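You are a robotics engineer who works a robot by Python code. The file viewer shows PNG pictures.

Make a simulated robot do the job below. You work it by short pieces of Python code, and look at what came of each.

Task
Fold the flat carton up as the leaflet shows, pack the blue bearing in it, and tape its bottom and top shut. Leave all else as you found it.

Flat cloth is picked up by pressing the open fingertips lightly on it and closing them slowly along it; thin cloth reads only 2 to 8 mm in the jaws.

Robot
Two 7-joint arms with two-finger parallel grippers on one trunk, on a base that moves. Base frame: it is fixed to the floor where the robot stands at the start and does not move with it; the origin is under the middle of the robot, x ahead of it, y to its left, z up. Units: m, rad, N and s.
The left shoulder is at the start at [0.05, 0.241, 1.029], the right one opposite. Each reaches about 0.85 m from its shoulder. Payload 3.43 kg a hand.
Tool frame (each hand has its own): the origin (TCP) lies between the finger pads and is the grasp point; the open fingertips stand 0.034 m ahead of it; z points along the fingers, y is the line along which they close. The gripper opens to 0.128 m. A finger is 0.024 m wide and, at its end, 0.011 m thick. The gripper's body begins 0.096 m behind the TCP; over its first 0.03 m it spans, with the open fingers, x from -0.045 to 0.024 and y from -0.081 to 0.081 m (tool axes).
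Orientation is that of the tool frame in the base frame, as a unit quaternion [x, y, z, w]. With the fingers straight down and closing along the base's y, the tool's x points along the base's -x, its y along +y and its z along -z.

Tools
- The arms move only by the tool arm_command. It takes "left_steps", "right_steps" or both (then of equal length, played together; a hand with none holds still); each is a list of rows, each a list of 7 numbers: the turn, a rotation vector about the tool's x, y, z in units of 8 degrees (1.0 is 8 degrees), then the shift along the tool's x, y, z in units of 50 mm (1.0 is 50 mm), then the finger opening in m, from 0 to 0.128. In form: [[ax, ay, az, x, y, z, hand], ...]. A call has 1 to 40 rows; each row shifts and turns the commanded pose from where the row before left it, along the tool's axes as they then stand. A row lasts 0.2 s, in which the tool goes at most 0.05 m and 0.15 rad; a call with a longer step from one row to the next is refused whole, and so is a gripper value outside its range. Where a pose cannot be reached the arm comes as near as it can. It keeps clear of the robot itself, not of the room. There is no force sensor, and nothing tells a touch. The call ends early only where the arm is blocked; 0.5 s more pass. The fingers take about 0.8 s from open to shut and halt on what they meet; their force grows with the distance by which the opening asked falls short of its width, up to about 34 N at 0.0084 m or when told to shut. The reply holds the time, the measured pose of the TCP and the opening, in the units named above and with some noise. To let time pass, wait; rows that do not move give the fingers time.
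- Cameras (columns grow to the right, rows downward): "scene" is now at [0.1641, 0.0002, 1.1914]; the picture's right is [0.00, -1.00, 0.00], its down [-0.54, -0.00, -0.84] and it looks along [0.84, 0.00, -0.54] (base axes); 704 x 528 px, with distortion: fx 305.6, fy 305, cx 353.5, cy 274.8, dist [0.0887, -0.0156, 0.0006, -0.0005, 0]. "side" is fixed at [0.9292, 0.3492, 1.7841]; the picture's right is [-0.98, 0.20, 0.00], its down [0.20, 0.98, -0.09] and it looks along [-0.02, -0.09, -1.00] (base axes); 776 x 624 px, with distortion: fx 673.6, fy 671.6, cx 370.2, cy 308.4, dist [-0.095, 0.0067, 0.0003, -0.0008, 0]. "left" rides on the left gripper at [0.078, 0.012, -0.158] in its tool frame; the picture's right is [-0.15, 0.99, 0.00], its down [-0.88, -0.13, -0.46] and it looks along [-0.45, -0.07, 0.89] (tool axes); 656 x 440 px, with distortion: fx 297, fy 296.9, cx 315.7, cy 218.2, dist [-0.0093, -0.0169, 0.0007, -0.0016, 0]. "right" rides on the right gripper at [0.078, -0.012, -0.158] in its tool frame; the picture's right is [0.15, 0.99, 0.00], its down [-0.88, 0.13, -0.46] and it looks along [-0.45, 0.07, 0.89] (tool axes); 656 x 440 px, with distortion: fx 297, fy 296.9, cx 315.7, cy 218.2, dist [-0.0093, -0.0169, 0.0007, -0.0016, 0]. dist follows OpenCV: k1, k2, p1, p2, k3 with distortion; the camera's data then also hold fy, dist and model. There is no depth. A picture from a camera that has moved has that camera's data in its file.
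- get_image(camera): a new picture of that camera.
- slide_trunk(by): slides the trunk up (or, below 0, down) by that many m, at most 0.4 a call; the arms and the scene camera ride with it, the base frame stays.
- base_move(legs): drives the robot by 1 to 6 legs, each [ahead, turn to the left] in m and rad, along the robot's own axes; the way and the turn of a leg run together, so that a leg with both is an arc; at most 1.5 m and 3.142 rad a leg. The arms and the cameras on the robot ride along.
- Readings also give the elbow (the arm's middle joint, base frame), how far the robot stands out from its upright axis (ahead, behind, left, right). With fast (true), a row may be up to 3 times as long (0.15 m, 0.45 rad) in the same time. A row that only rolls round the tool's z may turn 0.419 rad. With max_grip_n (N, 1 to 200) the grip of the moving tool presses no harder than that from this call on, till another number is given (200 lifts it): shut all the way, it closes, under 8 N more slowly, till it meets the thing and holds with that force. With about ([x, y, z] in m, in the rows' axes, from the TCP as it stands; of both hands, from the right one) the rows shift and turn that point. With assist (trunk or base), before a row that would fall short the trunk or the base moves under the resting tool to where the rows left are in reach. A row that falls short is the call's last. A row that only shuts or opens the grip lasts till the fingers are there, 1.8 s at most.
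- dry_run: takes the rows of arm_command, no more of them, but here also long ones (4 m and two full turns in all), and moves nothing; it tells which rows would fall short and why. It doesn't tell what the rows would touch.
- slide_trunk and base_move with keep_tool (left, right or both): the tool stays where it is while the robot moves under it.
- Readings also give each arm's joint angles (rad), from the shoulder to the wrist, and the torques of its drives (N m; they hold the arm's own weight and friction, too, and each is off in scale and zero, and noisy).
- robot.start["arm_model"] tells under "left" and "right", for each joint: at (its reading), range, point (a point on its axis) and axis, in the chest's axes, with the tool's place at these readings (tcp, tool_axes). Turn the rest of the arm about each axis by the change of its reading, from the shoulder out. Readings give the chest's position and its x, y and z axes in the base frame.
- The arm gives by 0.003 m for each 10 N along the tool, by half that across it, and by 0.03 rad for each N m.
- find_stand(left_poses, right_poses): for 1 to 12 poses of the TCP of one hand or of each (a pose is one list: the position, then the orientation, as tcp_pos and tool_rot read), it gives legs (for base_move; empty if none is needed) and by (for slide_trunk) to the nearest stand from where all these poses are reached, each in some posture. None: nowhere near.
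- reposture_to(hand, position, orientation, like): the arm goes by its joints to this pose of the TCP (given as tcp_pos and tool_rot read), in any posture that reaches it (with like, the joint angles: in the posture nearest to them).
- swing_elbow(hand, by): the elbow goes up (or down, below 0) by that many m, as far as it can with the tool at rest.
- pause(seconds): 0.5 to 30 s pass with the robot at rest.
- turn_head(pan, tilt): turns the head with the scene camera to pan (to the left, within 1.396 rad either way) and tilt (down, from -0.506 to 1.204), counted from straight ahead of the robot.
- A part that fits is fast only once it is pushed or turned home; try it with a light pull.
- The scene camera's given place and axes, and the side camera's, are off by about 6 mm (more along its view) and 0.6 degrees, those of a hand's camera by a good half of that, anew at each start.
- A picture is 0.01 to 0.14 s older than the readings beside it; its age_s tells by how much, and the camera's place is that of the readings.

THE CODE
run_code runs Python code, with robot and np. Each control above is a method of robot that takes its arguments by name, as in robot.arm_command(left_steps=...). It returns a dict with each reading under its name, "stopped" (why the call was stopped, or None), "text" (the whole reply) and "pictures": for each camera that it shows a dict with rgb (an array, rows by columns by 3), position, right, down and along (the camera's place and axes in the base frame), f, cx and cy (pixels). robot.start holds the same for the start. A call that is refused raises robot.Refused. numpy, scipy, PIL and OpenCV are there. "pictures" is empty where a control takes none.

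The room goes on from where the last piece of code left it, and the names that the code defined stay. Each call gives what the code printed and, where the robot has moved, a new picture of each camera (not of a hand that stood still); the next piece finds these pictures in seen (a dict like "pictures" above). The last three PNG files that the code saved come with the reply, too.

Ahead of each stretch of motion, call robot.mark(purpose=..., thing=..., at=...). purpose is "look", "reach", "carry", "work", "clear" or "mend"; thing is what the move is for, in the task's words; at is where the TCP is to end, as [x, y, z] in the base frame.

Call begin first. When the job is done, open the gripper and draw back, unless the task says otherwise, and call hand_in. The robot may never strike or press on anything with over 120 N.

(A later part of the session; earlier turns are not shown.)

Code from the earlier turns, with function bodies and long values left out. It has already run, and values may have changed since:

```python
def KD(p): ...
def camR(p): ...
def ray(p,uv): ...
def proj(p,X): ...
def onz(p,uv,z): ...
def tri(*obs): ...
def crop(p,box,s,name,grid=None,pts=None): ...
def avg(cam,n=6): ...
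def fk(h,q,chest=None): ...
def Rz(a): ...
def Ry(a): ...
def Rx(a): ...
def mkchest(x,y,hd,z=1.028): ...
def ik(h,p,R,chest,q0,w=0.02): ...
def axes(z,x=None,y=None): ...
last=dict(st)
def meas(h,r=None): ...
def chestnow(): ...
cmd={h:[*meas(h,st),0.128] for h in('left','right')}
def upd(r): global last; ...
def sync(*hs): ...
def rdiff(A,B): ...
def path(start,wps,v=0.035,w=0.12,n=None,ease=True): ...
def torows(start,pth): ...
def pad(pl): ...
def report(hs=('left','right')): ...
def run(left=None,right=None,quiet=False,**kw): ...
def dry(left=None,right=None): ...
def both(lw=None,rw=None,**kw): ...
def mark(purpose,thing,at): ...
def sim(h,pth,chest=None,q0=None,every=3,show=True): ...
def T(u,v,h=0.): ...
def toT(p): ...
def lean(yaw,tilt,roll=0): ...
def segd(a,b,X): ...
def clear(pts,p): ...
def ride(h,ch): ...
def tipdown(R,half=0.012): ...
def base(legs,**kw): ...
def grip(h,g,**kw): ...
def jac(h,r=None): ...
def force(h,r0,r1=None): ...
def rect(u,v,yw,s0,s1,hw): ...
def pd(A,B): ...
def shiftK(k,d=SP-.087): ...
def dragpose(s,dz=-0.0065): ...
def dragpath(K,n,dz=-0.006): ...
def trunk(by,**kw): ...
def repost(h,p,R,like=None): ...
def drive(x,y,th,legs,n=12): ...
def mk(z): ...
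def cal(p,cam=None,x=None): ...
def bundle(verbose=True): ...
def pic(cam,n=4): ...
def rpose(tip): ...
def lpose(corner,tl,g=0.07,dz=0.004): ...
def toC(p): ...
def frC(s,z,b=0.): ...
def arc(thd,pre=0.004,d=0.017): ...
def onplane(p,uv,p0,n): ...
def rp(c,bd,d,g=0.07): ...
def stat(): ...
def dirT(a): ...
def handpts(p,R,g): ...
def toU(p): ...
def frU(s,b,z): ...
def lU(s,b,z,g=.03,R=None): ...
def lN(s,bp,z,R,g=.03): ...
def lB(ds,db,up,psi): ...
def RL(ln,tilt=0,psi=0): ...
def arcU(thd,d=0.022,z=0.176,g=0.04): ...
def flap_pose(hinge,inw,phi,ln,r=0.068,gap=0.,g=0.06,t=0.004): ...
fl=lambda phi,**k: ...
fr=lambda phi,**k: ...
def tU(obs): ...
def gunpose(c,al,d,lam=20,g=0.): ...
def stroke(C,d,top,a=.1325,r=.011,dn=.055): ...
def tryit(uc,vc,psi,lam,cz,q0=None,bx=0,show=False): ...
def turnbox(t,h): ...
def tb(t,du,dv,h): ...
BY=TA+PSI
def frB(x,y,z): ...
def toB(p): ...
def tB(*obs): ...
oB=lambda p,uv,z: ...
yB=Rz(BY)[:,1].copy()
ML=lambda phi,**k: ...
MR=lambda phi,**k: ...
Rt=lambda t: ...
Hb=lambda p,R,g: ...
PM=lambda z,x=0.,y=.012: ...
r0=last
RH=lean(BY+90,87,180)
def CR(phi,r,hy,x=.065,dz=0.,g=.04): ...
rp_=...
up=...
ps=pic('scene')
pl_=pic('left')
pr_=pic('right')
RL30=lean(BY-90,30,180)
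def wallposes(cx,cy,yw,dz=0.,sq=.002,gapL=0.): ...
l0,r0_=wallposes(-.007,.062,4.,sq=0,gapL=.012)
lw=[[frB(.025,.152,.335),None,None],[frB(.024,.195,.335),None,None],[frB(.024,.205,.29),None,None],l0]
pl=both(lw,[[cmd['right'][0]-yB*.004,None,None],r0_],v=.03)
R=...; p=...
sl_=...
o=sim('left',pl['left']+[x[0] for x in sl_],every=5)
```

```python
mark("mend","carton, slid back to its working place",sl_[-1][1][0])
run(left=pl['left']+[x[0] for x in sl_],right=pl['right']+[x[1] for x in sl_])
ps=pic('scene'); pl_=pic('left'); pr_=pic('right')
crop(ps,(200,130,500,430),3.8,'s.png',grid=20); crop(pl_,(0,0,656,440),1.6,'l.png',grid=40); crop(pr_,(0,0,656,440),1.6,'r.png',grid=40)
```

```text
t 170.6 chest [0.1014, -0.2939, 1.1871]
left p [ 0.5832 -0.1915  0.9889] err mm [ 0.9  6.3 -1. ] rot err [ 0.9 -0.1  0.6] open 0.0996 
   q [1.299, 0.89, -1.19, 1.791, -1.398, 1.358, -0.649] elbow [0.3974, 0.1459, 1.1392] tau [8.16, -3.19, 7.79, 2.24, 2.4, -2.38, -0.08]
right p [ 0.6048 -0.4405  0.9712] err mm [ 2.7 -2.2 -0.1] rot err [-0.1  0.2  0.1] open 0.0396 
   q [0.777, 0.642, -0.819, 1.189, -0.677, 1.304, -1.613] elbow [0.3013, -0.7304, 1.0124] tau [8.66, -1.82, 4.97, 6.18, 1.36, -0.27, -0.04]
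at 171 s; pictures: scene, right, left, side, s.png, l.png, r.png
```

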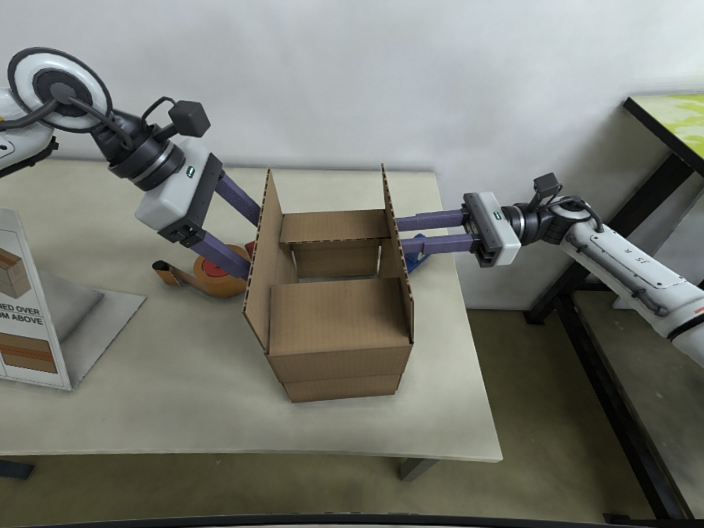

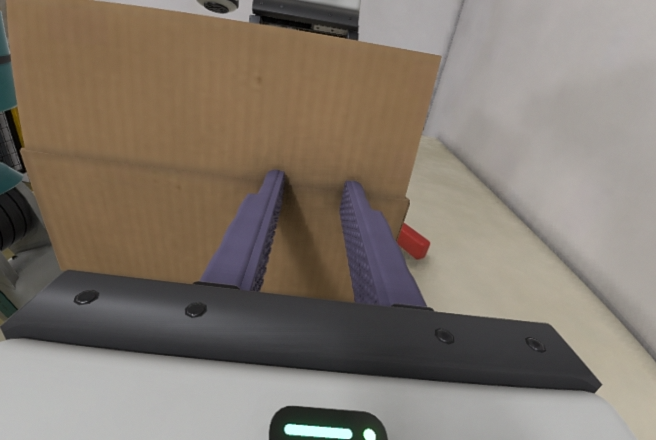

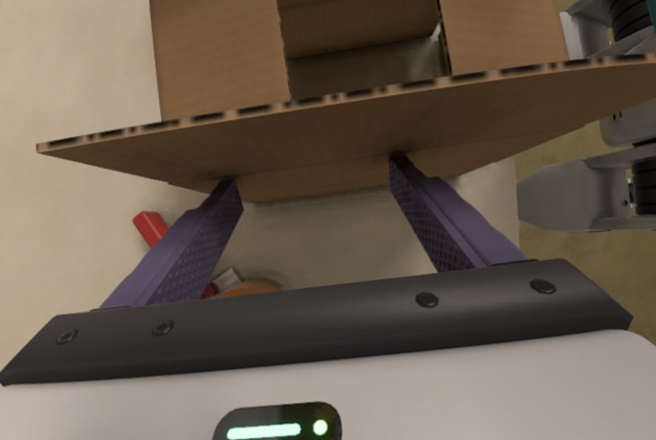

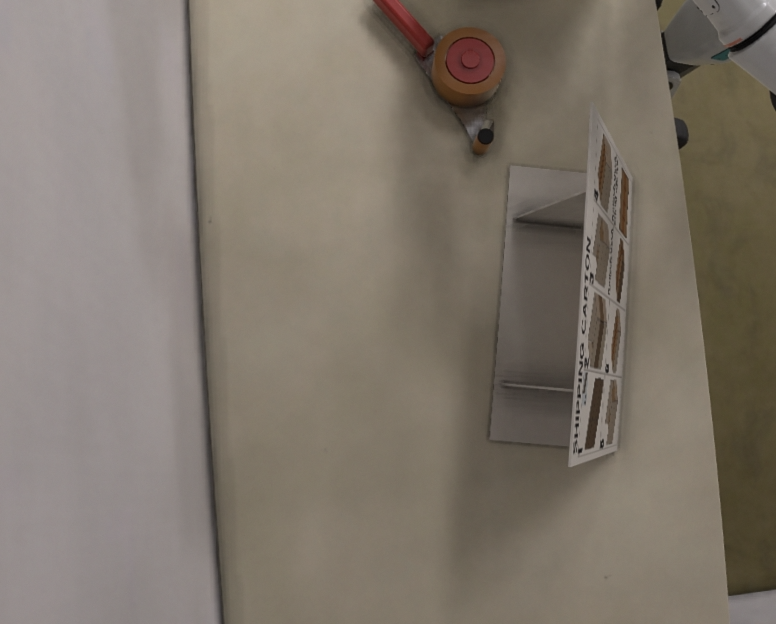

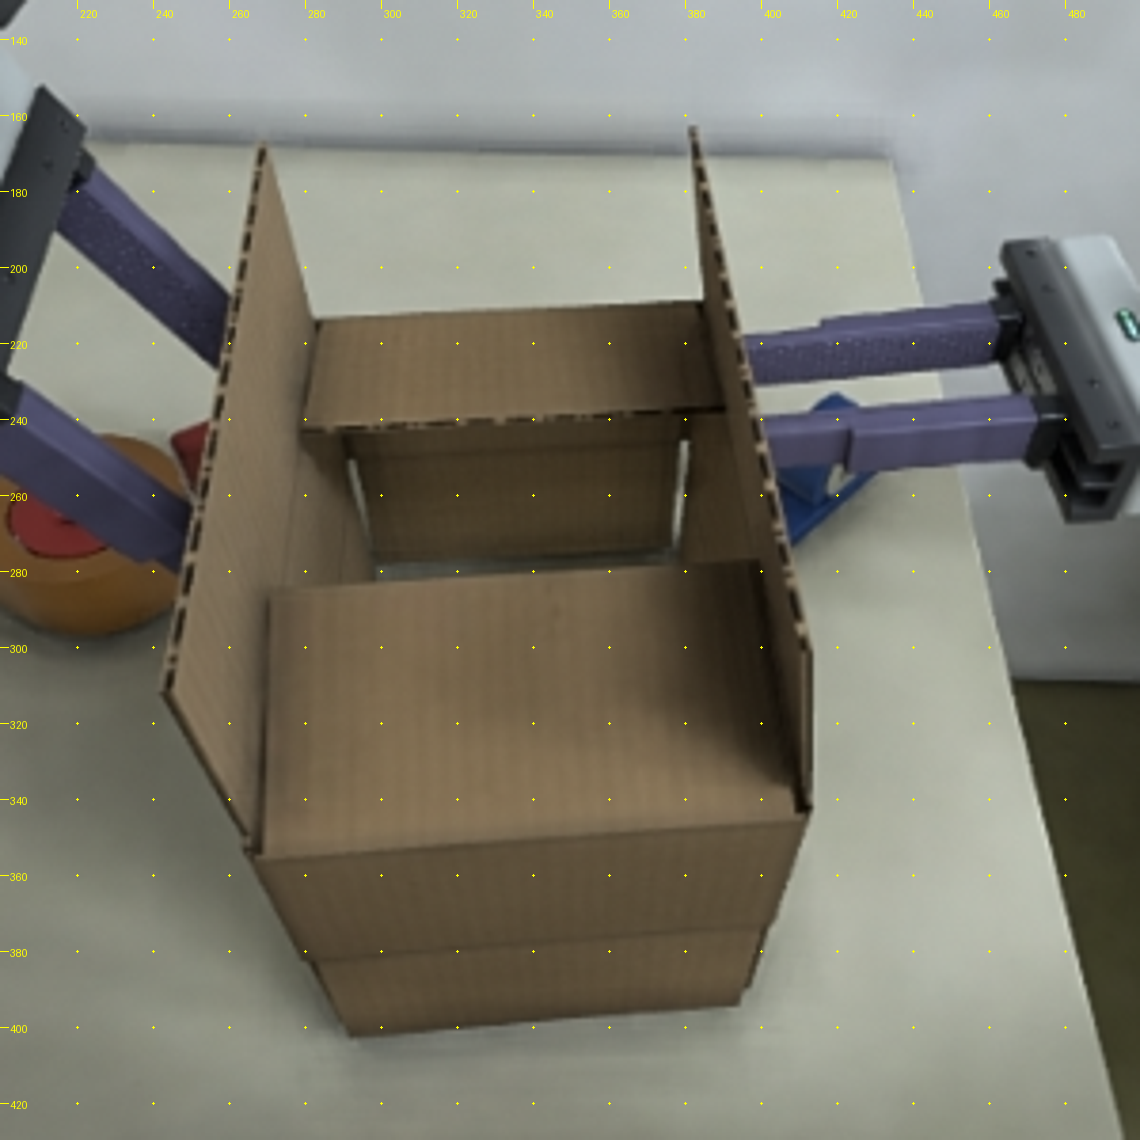

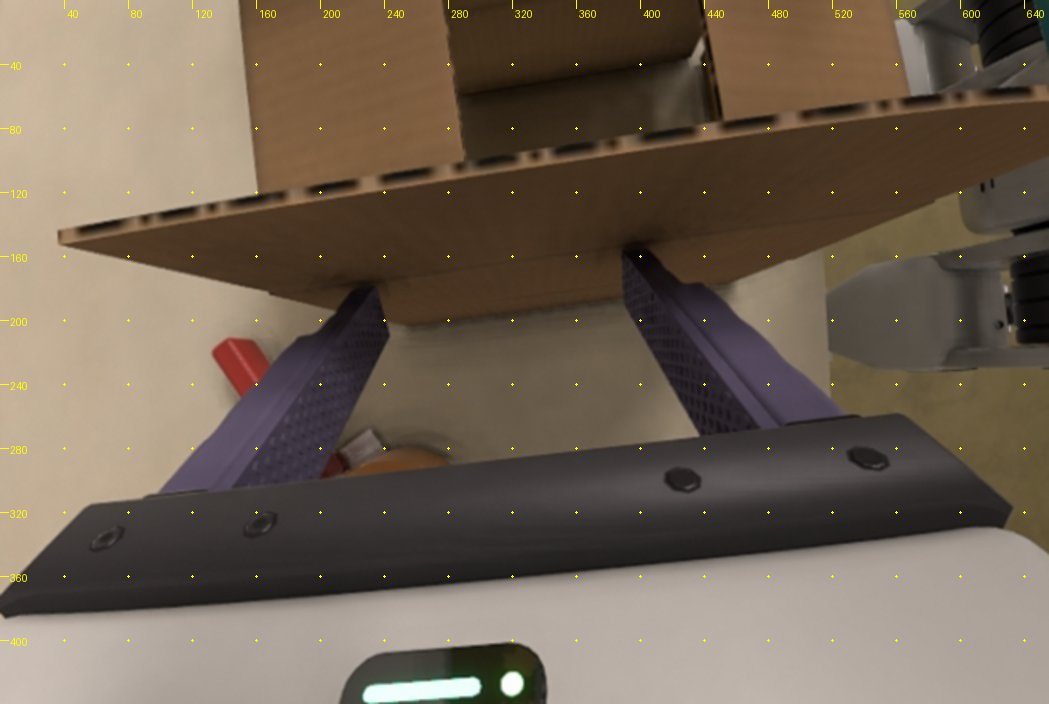

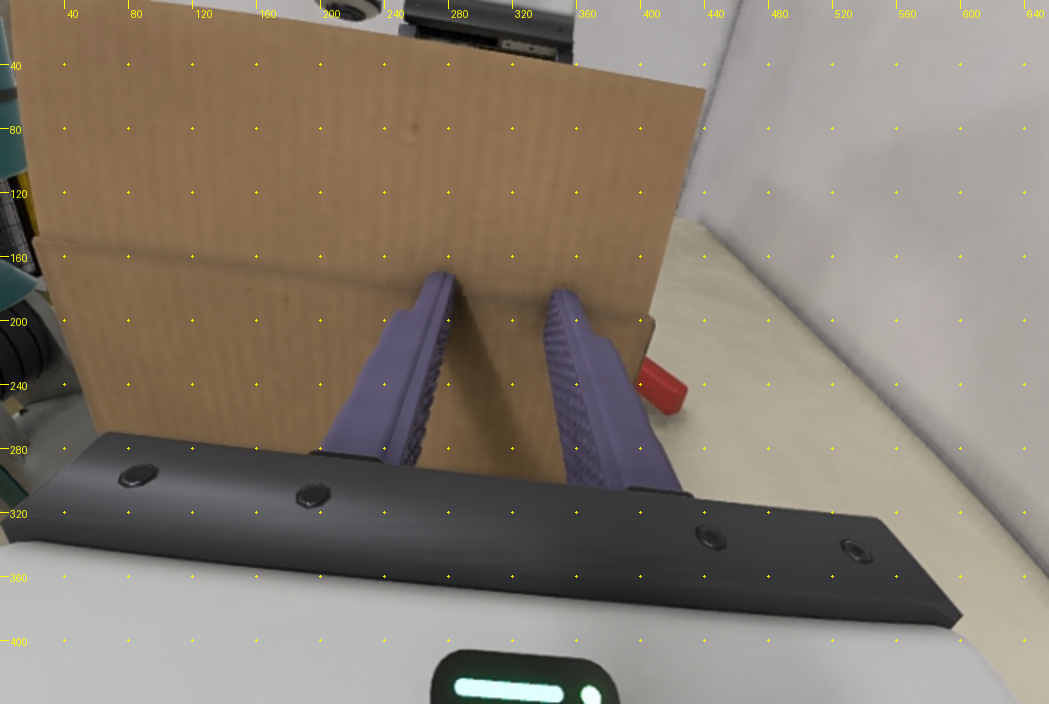

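```python
print('near wall top L,R',oB(ps,(264,353),.194),oB(ps,(413,342),.194))
print('far top L,R',oB(ps,(283.5,214),.192),oB(ps,(384,209),.192))
print('A far top',tB((ps,(382,163)),(pr_,(440.5,55))),'near',oB(ps,(411.5,300),.283))
print('A hinge ends',tB((ps,(413,342)),(pr_,(21,148))),np.round(toB(onplane(pr_,(408,198),frB(0,-.092,0),yB)),4))
print('minor tips',oB(ps,(279,242.5),.212),oB(ps,(390,237),.212),oB(ps,(271,284.5),.215),oB(ps,(399.5,277),.215))
def ER(al,de=0.,hy=-.09,x=.065,ov=.018,ln=90,dz=0.,g=.04):
    "underside of the right fingers on the top edge of the right long flap"
    a=np.radians(al); r=.09-de; R=lean(BY+90,ln,180)
    c=frB(x,hy+r*np.sin(a)-.002*np.cos(a),.194+r*np.cos(a)+.002*np.sin(a)+dz)
    return [c+R[:,0]*.012+R[:,2]*(ov-.034),R,g]
a_,b_=wallposes(0,0,0,0,-.004)
l1=[wallposes(0,0,0,0,0)[0],a_]; r1=[wallposes(0,0,0,0,0)[1],b_]
l2=path(a_,[[frB(.038,.138,.26),None,None],[frB(.03,.132,.325),lean(BY-90,27,180),.108],[frB(.022,.108,.339),lean(BY-90,24,180),.112],[frB(.01,.06,.338),lean(BY-90,19,180),.12],PM(.245,x=.002)],v=.032)
r2=path(b_,[[frB(.066,-.134,.25),None,None],[frB(.065,-.128,.302),lean(BY+90,90,180),None],ER(9,-.012,ln=92)],v=.03)
for p,R,g in l2:
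    H=Hb(p,R,g); m=(H[:,2]<.29); print('L',np.round(toB(p),3),np.round(H[m,1].min(),3) if m.any() else None,np.round(H[m,1].max(),3) if m.any() else None)
for p,R,g in r2:
    H=Hb(p,R,g); m=(H[:,2]<.288); print('R',np.round(toB(p),3),np.round(H[m,1].max(),3) if m.any() else None)
```

```text
near wall top L,R [-0.1303  0.0926  0.194 ] [-0.1264 -0.0896  0.194 ]
far top L,R [0.127  0.0917 0.192 ] [ 0.1318 -0.0844  0.192 ]
A far top (array([ 0.1333, -0.0741,  0.2815]), [0.0013, 0.0013]) near [-0.1225 -0.0751  0.283 ]
A hinge ends (array([-0.126 , -0.0902,  0.1927]), [0.0003, 0.0003]) [ 0.1355 -0.092   0.1941]
minor tips [0.0382 0.0877 0.212 ] [ 0.0413 -0.0814  0.212 ] [-0.0431  0.0901  0.215 ] [-0.0397 -0.0836  0.215 ]
L [0.04  0.128 0.219] 0.099 0.215
L [0.039 0.136 0.245] 0.108 0.168
L [0.037 0.138 0.277] 0.109 0.156
L [0.033 0.135 0.311] 0.107 0.128
L [0.026 0.122 0.334] None None
L [0.017 0.09  0.339] None None
L [0.01  0.06  0.338] None None
L [0.005 0.039 0.323] 0.039 0.039
L [0.003 0.025 0.294] 0.004 0.034
L [0.002 0.021 0.28 ] 0.0 0.03
R [ 0.068 -0.131  0.199] -0.093
R [ 0.067 -0.133  0.223] -0.096
R [ 0.066 -0.134  0.25 ] -0.096
R [ 0.065 -0.132  0.283] -0.096
R [ 0.065 -0.127  0.303] -0.223
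R [ 0.065 -0.105  0.306] -0.2
R [ 0.065 -0.092  0.306] -0.187
at 171 s; pictures: none, as the robot has not moved
```

```python
l2=path(a_,[[frB(.038,.14,.26),None,None],[frB(.03,.135,.328),lean(BY-90,27,180),.108],[frB(.022,.108,.34),lean(BY-90,24,180),.112],[frB(.01,.06,.338),lean(BY-90,19,180),.12],PM(.24,x=.002,y=.014),PM(.184,x=.002,y=.014)],v=.032)
r2=path(b_,[[frB(.066,-.136,.25),None,None],[frB(.065,-.13,.302),lean(BY+90,90,180),None],ER(9,-.010,ln=92)],v=.03)
mark("reach","short flaps and the top edge of the right long flap",ER(9)[0])
run(left=l1+l2,right=r1+r2)
r0=last
ps=pic('scene'); pl_=pic('left'); pr_=pic('right')
crop(ps,(200,130,500,430),3.8,'s.png',grid=20); crop(pl_,(0,0,656,440),1.6,'l.png',grid=40); crop(pr_,(0,0,656,440),1.6,'r.png',grid=40)
```

```text
t 173.7 chest [0.1008, -0.2938, 1.1894]
left p [ 0.5413 -0.2892  1.0006] err mm [0.1 0.8 0.3] rot err [-0.2  0.   0.1] open 0.1249 
   q [1.47, 0.531, -1.326, 1.812, -1.548, 1.518, -0.241] elbow [0.4626, 0.0539, 1.1633] tau [7.96, 1.78, 5.46, 0.22, 0.08, -0.09, -0.03]
right p [ 0.5991 -0.4071  1.0852] err mm [-1.1  1.1 -0.8] rot err [-0.1  0.1 -0.2] open 0.0398 
   q [0.85, 0.672, -0.775, 1.429, -0.63, 1.148, -1.391] elbow [0.3105, -0.7372, 1.0342] tau [9.34, 1.95, 7.56, 3.34, 1.45, -0.3, -0.02]
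at 174 s; pictures: scene, right, left, side, s.png, l.png, r.png
```

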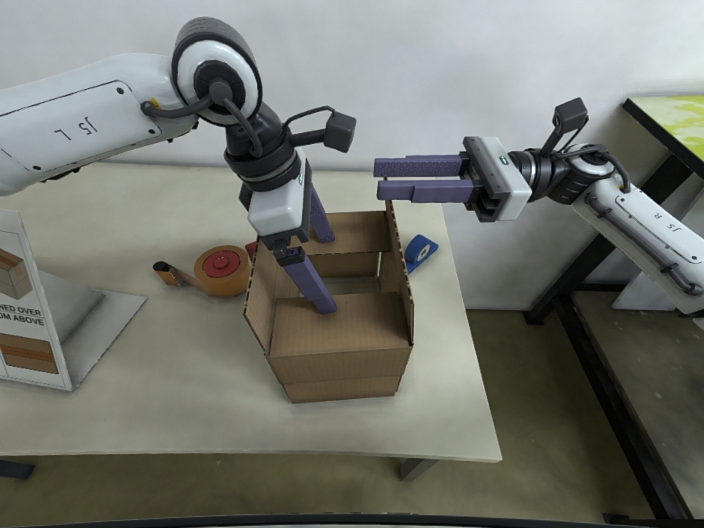

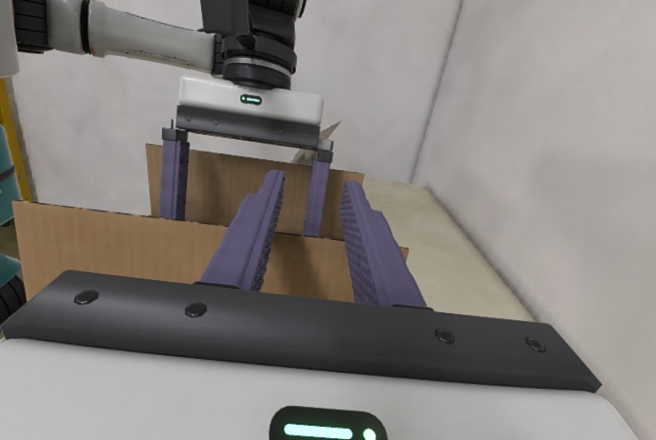

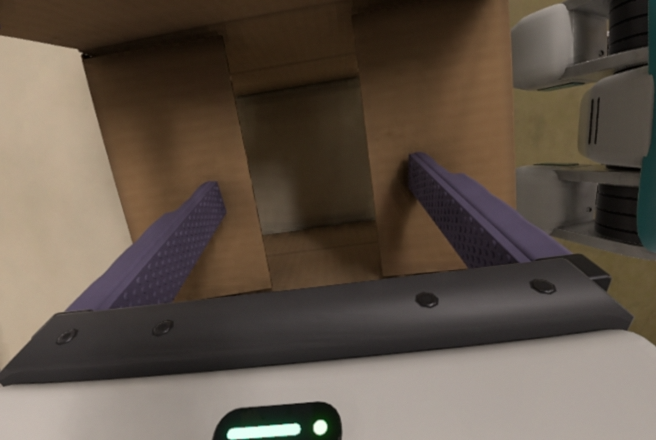

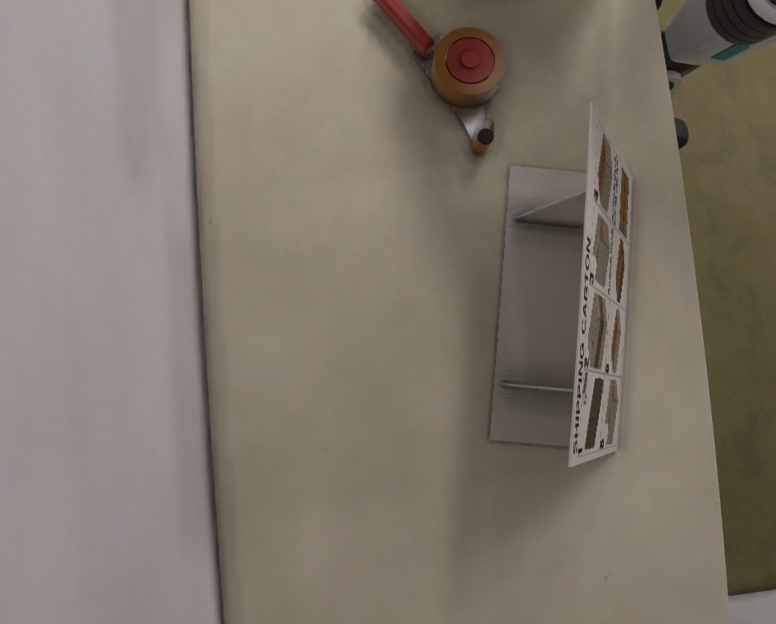

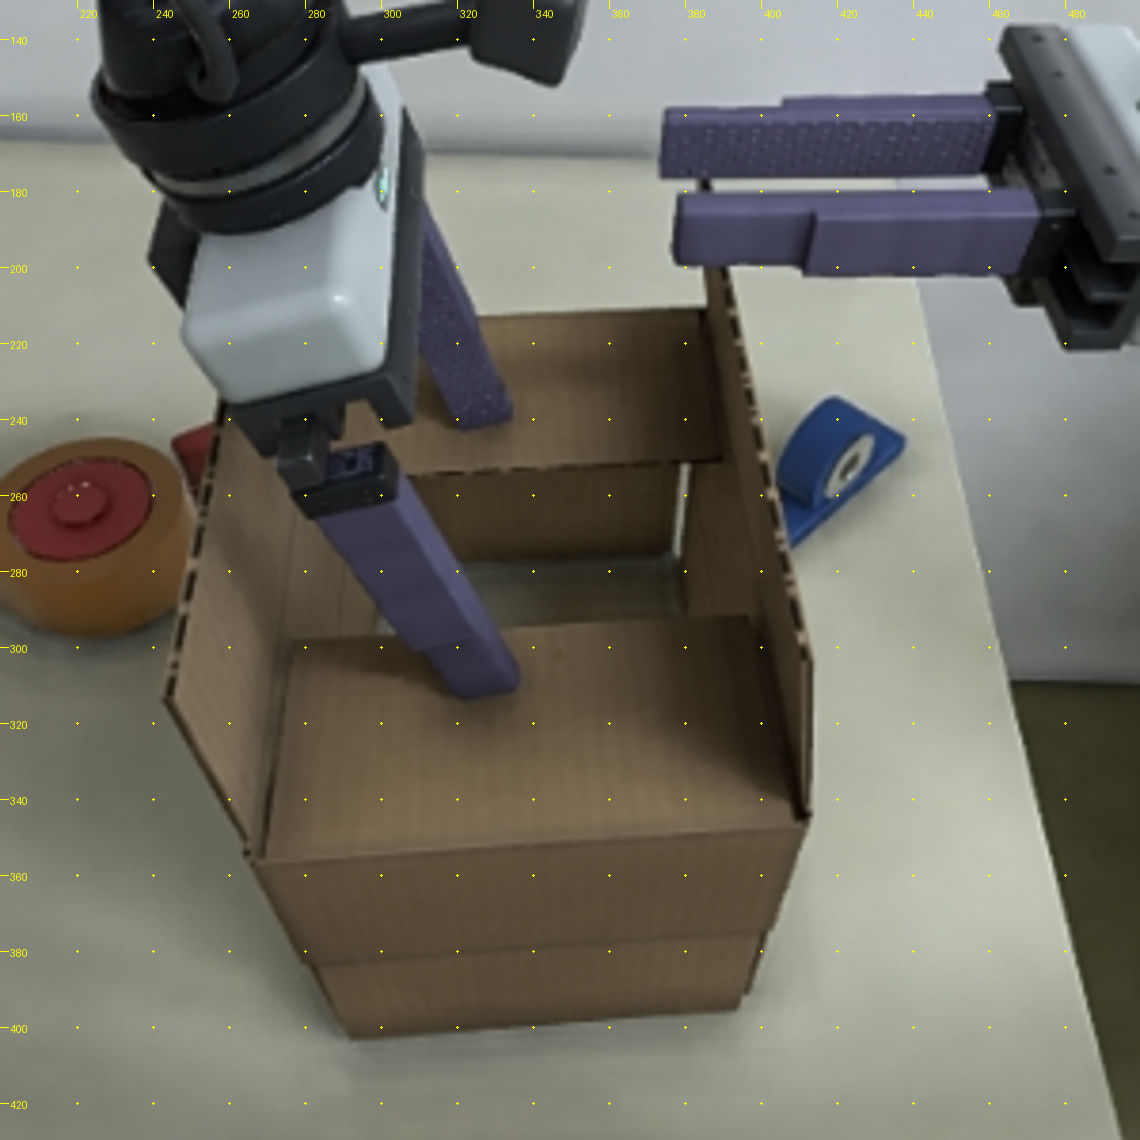

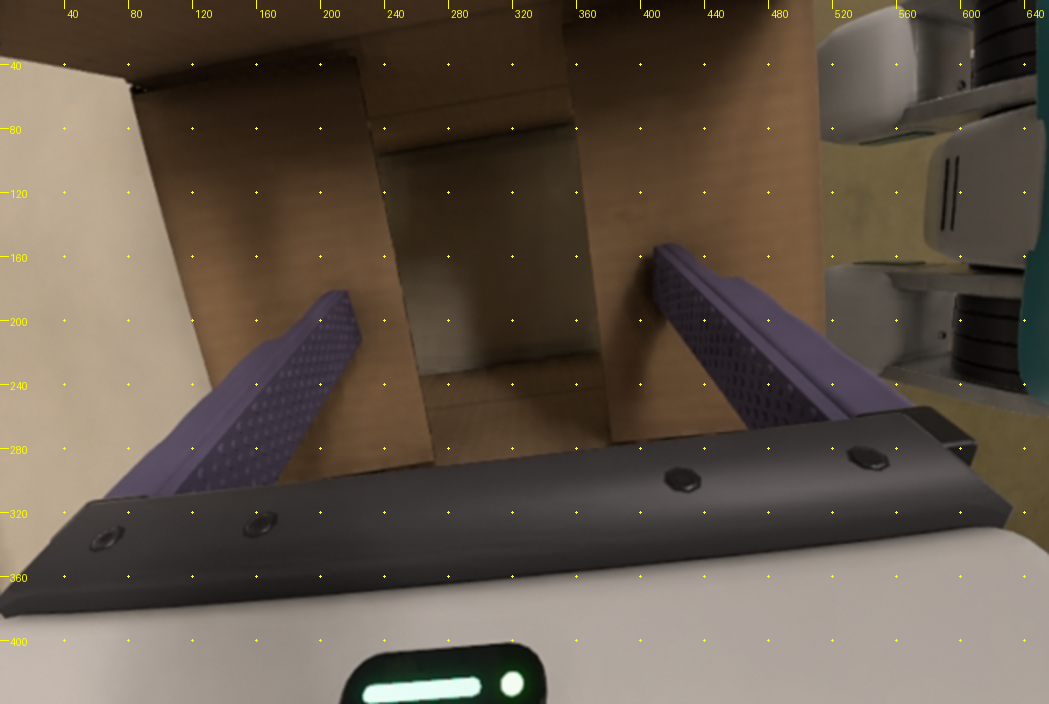

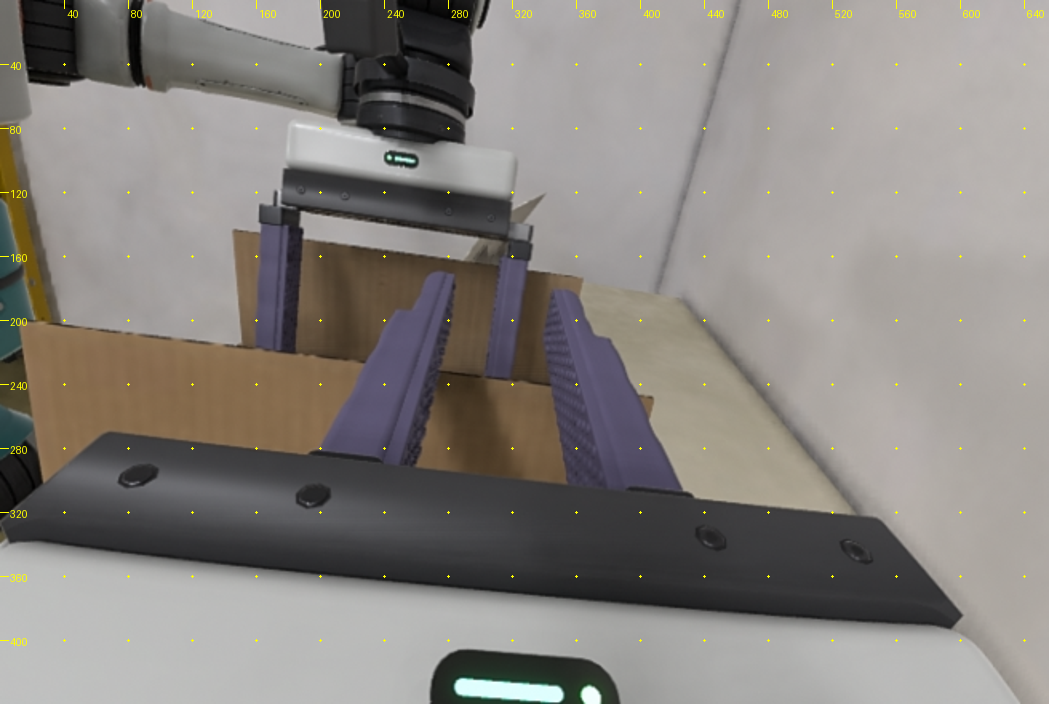

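```python
mark("work","fold the right long bottom flap in over the held short flaps",ER(90)[0])
run(right=[ER(9,-.002,ln=92),ER(9,.005,ln=92),ER(12,.007,ln=92),ER(19,.007,ln=92),ER(27,.006,ln=92),ER(35,.005,ln=91.5),ER(41,.004,ln=91)])
print(Rz(-BY)@force('right',r0))
ps=pic('scene'); pr_=pic('right')
crop(ps,(200,130,500,430),3.8,'s.png',grid=20); crop(pr_,(0,0,656,440),1.6,'r.png',grid=40)
```

```text
t 175.5 chest [0.1003, -0.2938, 1.1894]
right p [ 0.601  -0.3655  1.0566] err mm [-0.6  1.3  3.2] rot err [ 0.6 -0.1 -0.2] open 0.0398 
   q [0.826, 0.59, -0.815, 1.417, -0.684, 1.086, -1.428] elbow [0.3178, -0.7168, 1.018] tau [7.42, 1.61, 4.36, 2.38, -0.71, -0.4, -0.1]
[-2.0754 -4.4388  7.8991]
at 175 s; pictures: scene, right, side, s.png, r.png
```

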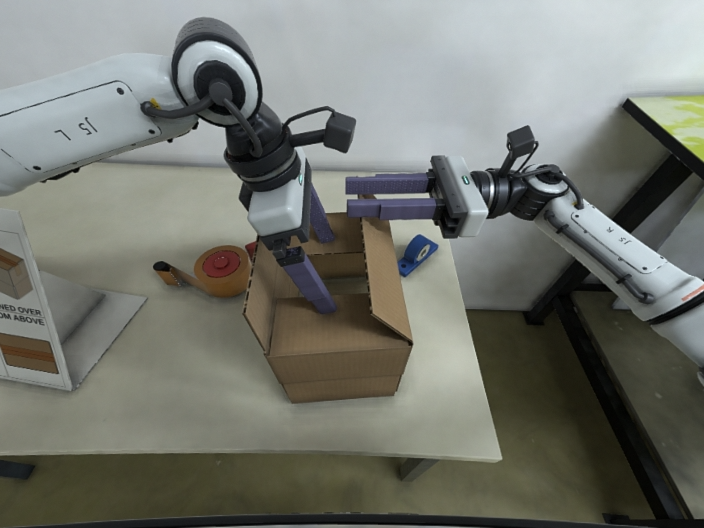

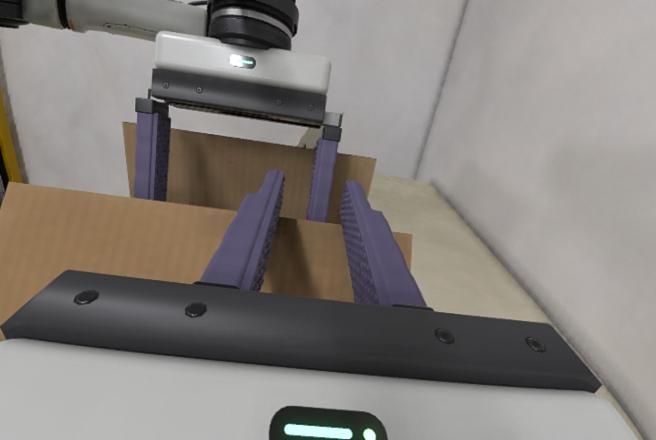

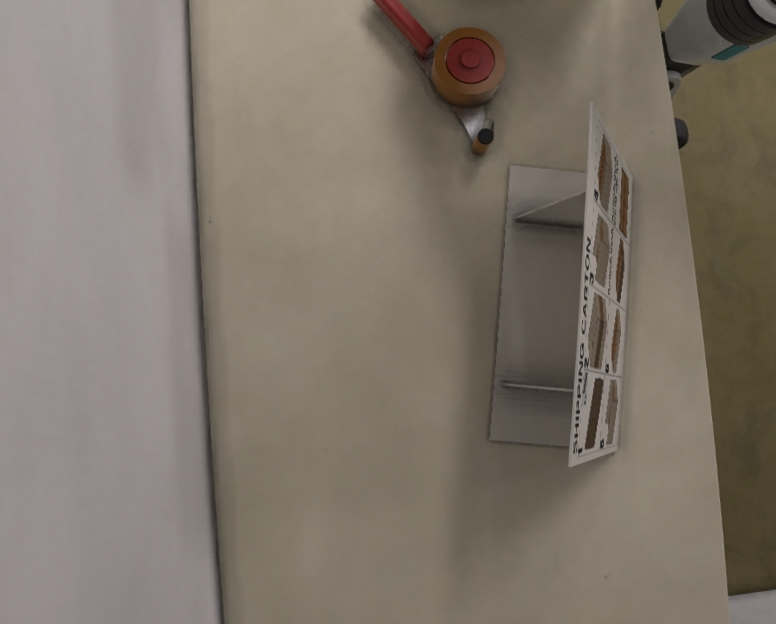

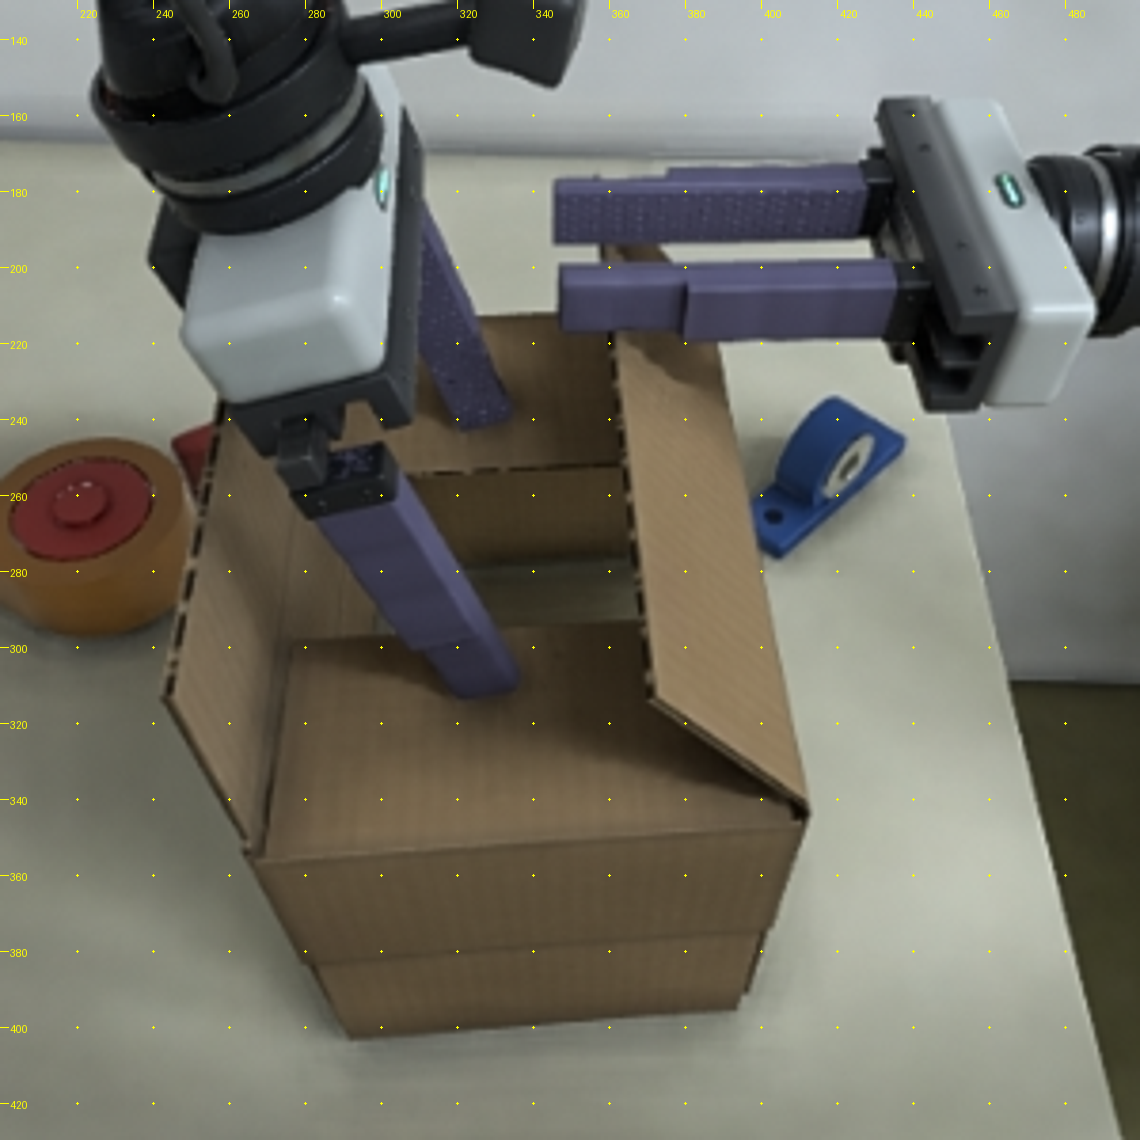

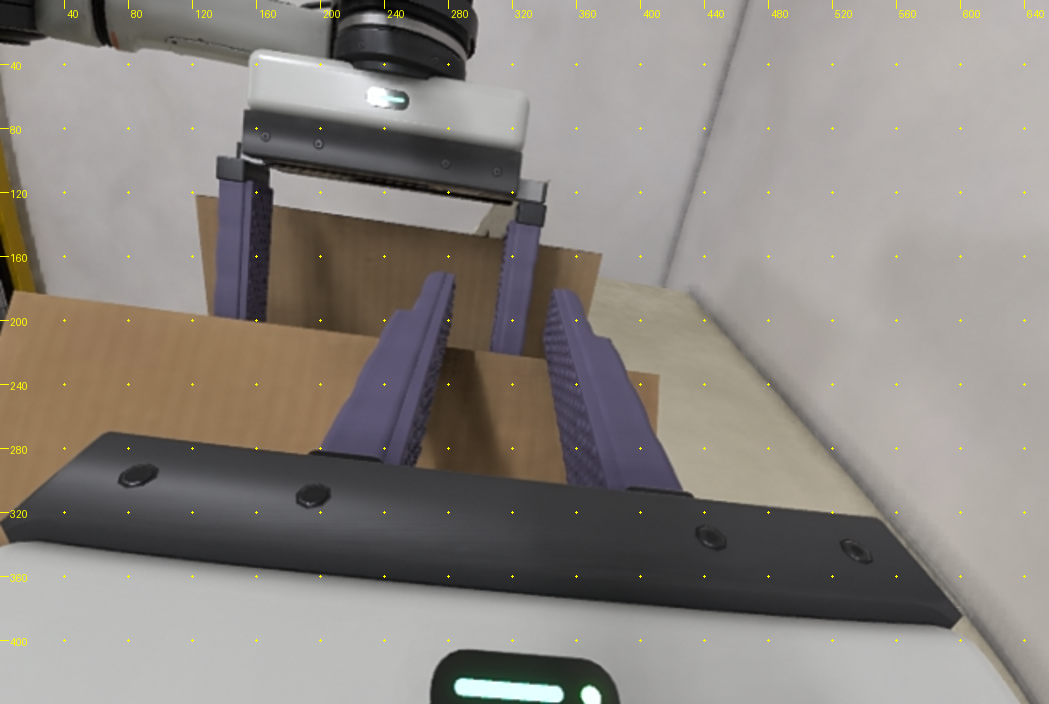

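```python
ML=lambda phi,r=.07,**k: flap_pose(frB(.035,.091,.194),-yB,phi,30,g=.1,r=r,**k)
rp_=[ER(46,.0035,ln=90.5),ER(52,.003,ln=90),ER(57,.003,ln=89.5),ER(61,.0025,ln=89),ER(65,.002,ln=89),ER(70,.002,ln=88.5),ER(76,.0015,ln=88),ER(83,.001,ln=87.5),ER(89,.001,ln=87),ER(90,.001,ln=87,dz=-.005)]
up=path(cmd['left'],[PM(.25,x=.002,y=.034),[frB(.007,.06,.337),lean(BY-90,19,180),.115],[frB(.02,.122,.338),lean(BY-90,26,180),.104],[frB(.03,.138,.315),lean(BY-90,30,180),.1],ML(0,gap=.008)],v=.028)
for p,R,g in up[4:]:
    H=Hb(p,R,g); m=(H[:,2]<.29); print('L',np.round(toB(p),3),np.round(H[m,1].min(),3) if m.any() else None,np.round(H[m,1].max(),3) if m.any() else None)
run(left=[cmd['left']]*2+up,right=rp_)
print(Rz(-BY)@force('right',r0))
p,R=meas('right')[:2]; print('finger corner',toB(p+R[:,2]*.034-R[:,0]*.012))
ps=pic('scene'); pl_=pic('left'); pr_=pic('right')
crop(ps,(200,130,500,430),3.8,'s.png',grid=20); crop(pl_,(0,0,656,440),1.6,'l.png',grid=40); crop(pr_,(0,0,656,440),1.6,'r.png',grid=40)
```

```text
L [0.005 0.053 0.328] 0.054 0.054
L [0.008 0.065 0.337] None None
L [0.013 0.091 0.338] None None
L [0.019 0.119 0.338] None None
L [0.027 0.136 0.324] 0.128 0.128
L [0.033 0.136 0.304] 0.107 0.141
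L [0.035 0.131 0.295] 0.103 0.137
t 178.8 chest [0.1013, -0.2935, 1.1923]
left p [ 0.5765 -0.1825  1.076 ] err mm [-1.3  0.7 -0.7] rot err [-0.2 -0.1 -0.1] open 0.0995 
   q [1.421, 0.888, -1.084, 1.77, -1.281, 1.522, -0.606] elbow [0.4024, 0.1505, 1.1693] tau [8.69, 0.96, 6.39, -0.04, 0.39, -0.42, -0.09]
right p [ 0.6012 -0.3304  0.9877] err mm [-1.6  1.4  2.4] rot err [ 0.4 -0.1  0.1] open 0.0398 
   q [0.785, 0.497, -0.885, 1.325, -0.773, 1.059, -1.513] elbow [0.3217, -0.6903, 1.0017] tau [8.47, 1.64, 5.6, 3.05, 0.37, -0.08, -0.12]
[ 0.3481 -2.1301  4.0211]
finger corner [0.0634 0.0185 0.1927]
at 179 s; pictures: scene, right, left, side, s.png, l.png, r.png
```

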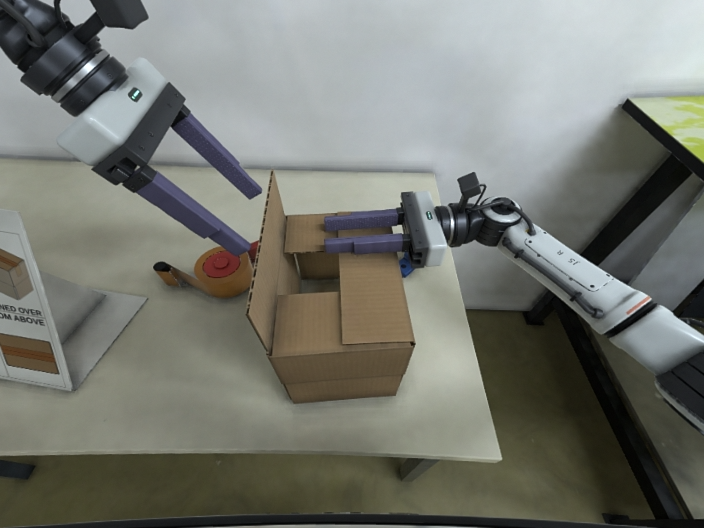

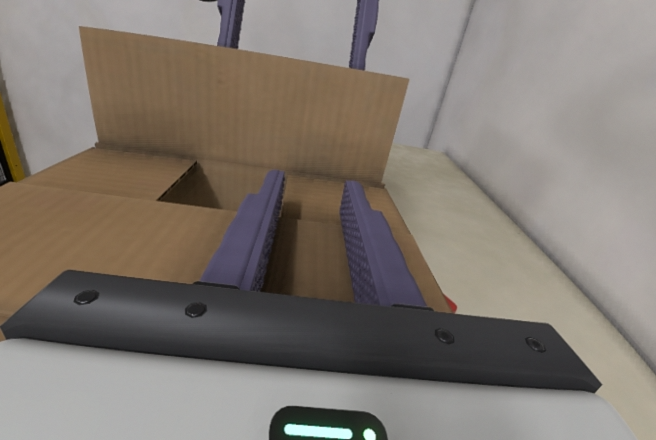

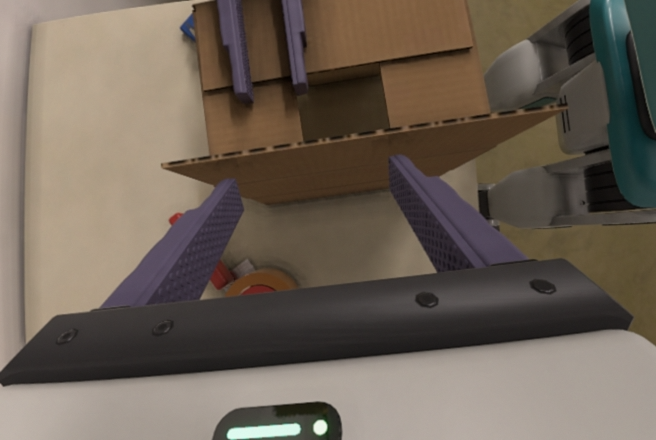

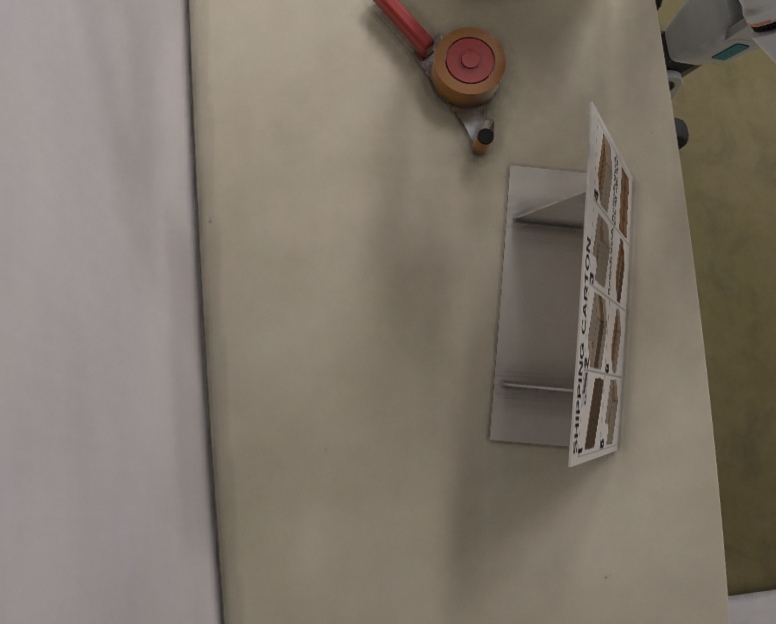

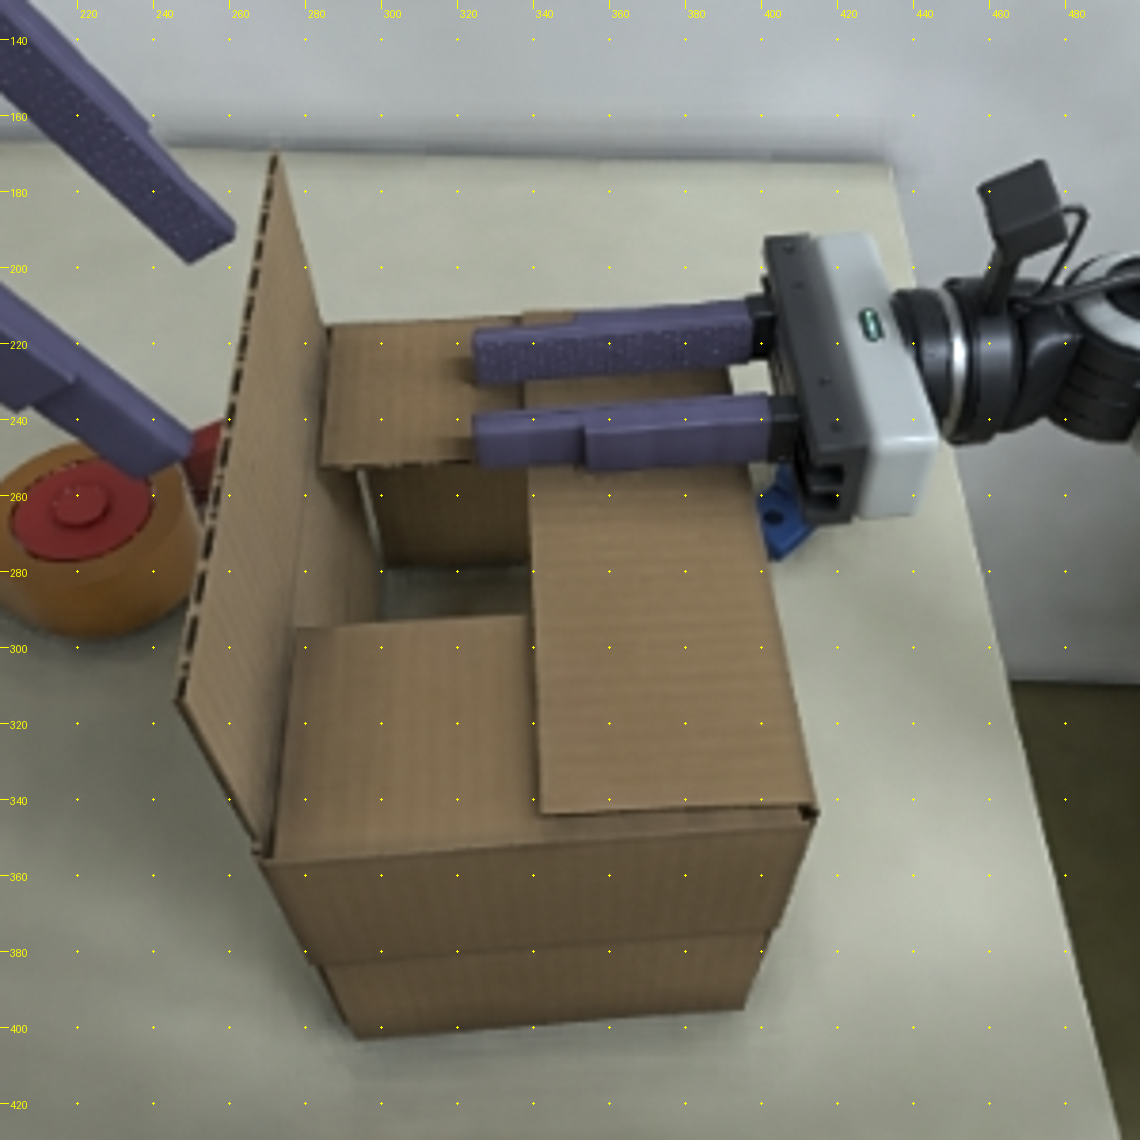

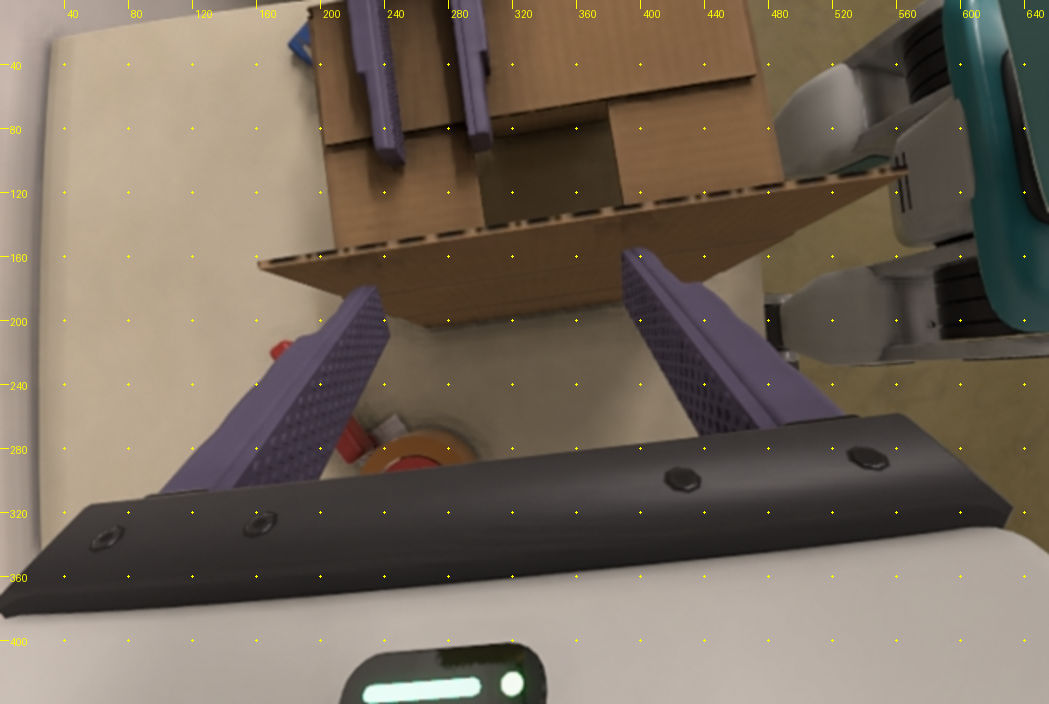

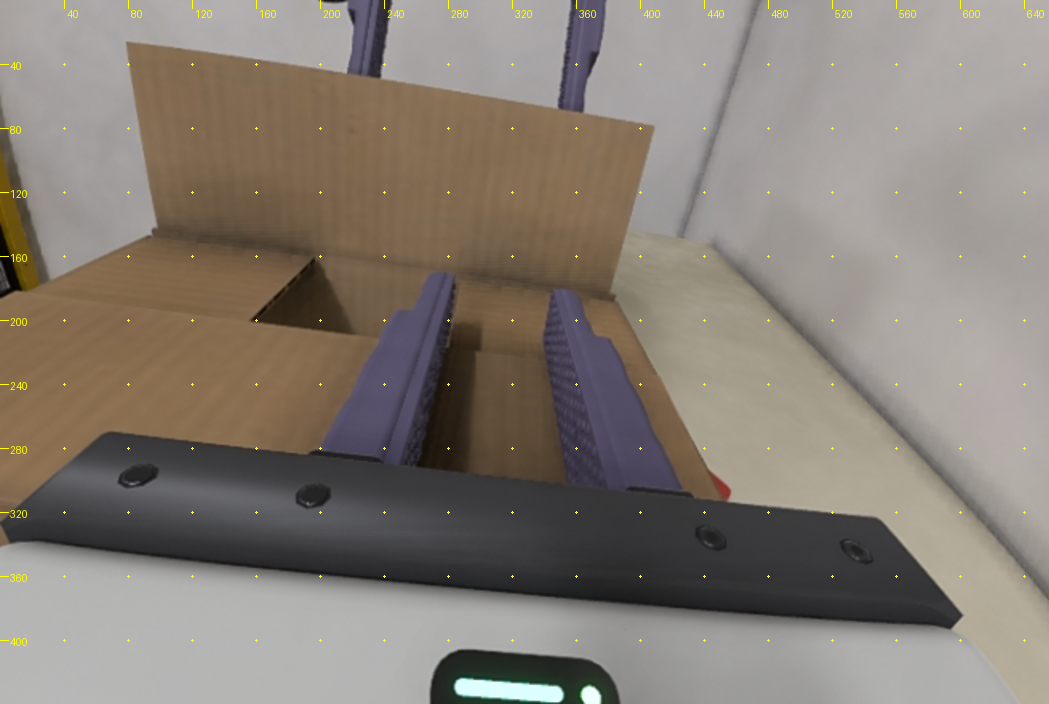

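```python
mark("work","fold the left long bottom flap in",ML(90)[0])
r0=last
lp=[ML(0,gap=.004),ML(2),ML(10,r=.0695),ML(20,r=.069),ML(31,r=.0685),ML(42,r=.068),ML(52,r=.068),ML(60,r=.068),ML(64,r=.068)]
run(left=lp,right=[ER(90,.001,ln=87,dz=-.008),ER(90,.001,ln=87,dz=-.010)])
print(Rz(-BY)@force('left',r0),Rz(-BY)@force('right',r0))
p,R=meas('right')[:2]; print('finger corner',toB(p+R[:,2]*.034-R[:,0]*.012))
ps=pic('scene'); pl_=pic('left'); pr_=pic('right')
crop(ps,(200,130,500,430),3.8,'s.png',grid=20); crop(pl_,(0,0,656,440),1.6,'l.png',grid=40); crop(pr_,(0,0,656,440),1.6,'r.png',grid=40)
```

```text
t 180.9 chest [0.101, -0.294, 1.1903]
left p [ 0.5748 -0.2645  1.0448] err mm [-0.2 -0.   4. ] rot err [-0.5 -0.2 -0. ] open 0.0995 
   q [1.421, 0.71, -1.192, 1.766, -1.389, 1.389, -0.473] elbow [0.4368, 0.1027, 1.1618] tau [7.38, 0.89, 4.56, -0.2, -0.35, -0.35, -0.16]
right p [ 0.6029 -0.3311  0.9857] err mm [0.1 0.7 5.4] rot err [ 0.4 -0.2  0.2] open 0.0398 
   q [0.796, 0.503, -0.908, 1.316, -0.749, 1.056, -1.531] elbow [0.3207, -0.6924, 1.0039] tau [7.11, 0.96, 2.81, 2.13, -1.07, -0.01, -0.16]
[-2.4001  1.1952  4.8486] [-0.4224 -3.5824  5.8228]
finger corner [0.065  0.0178 0.1907]
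at 181 s; pictures: scene, left, side, s.png, l.png, r.png
```

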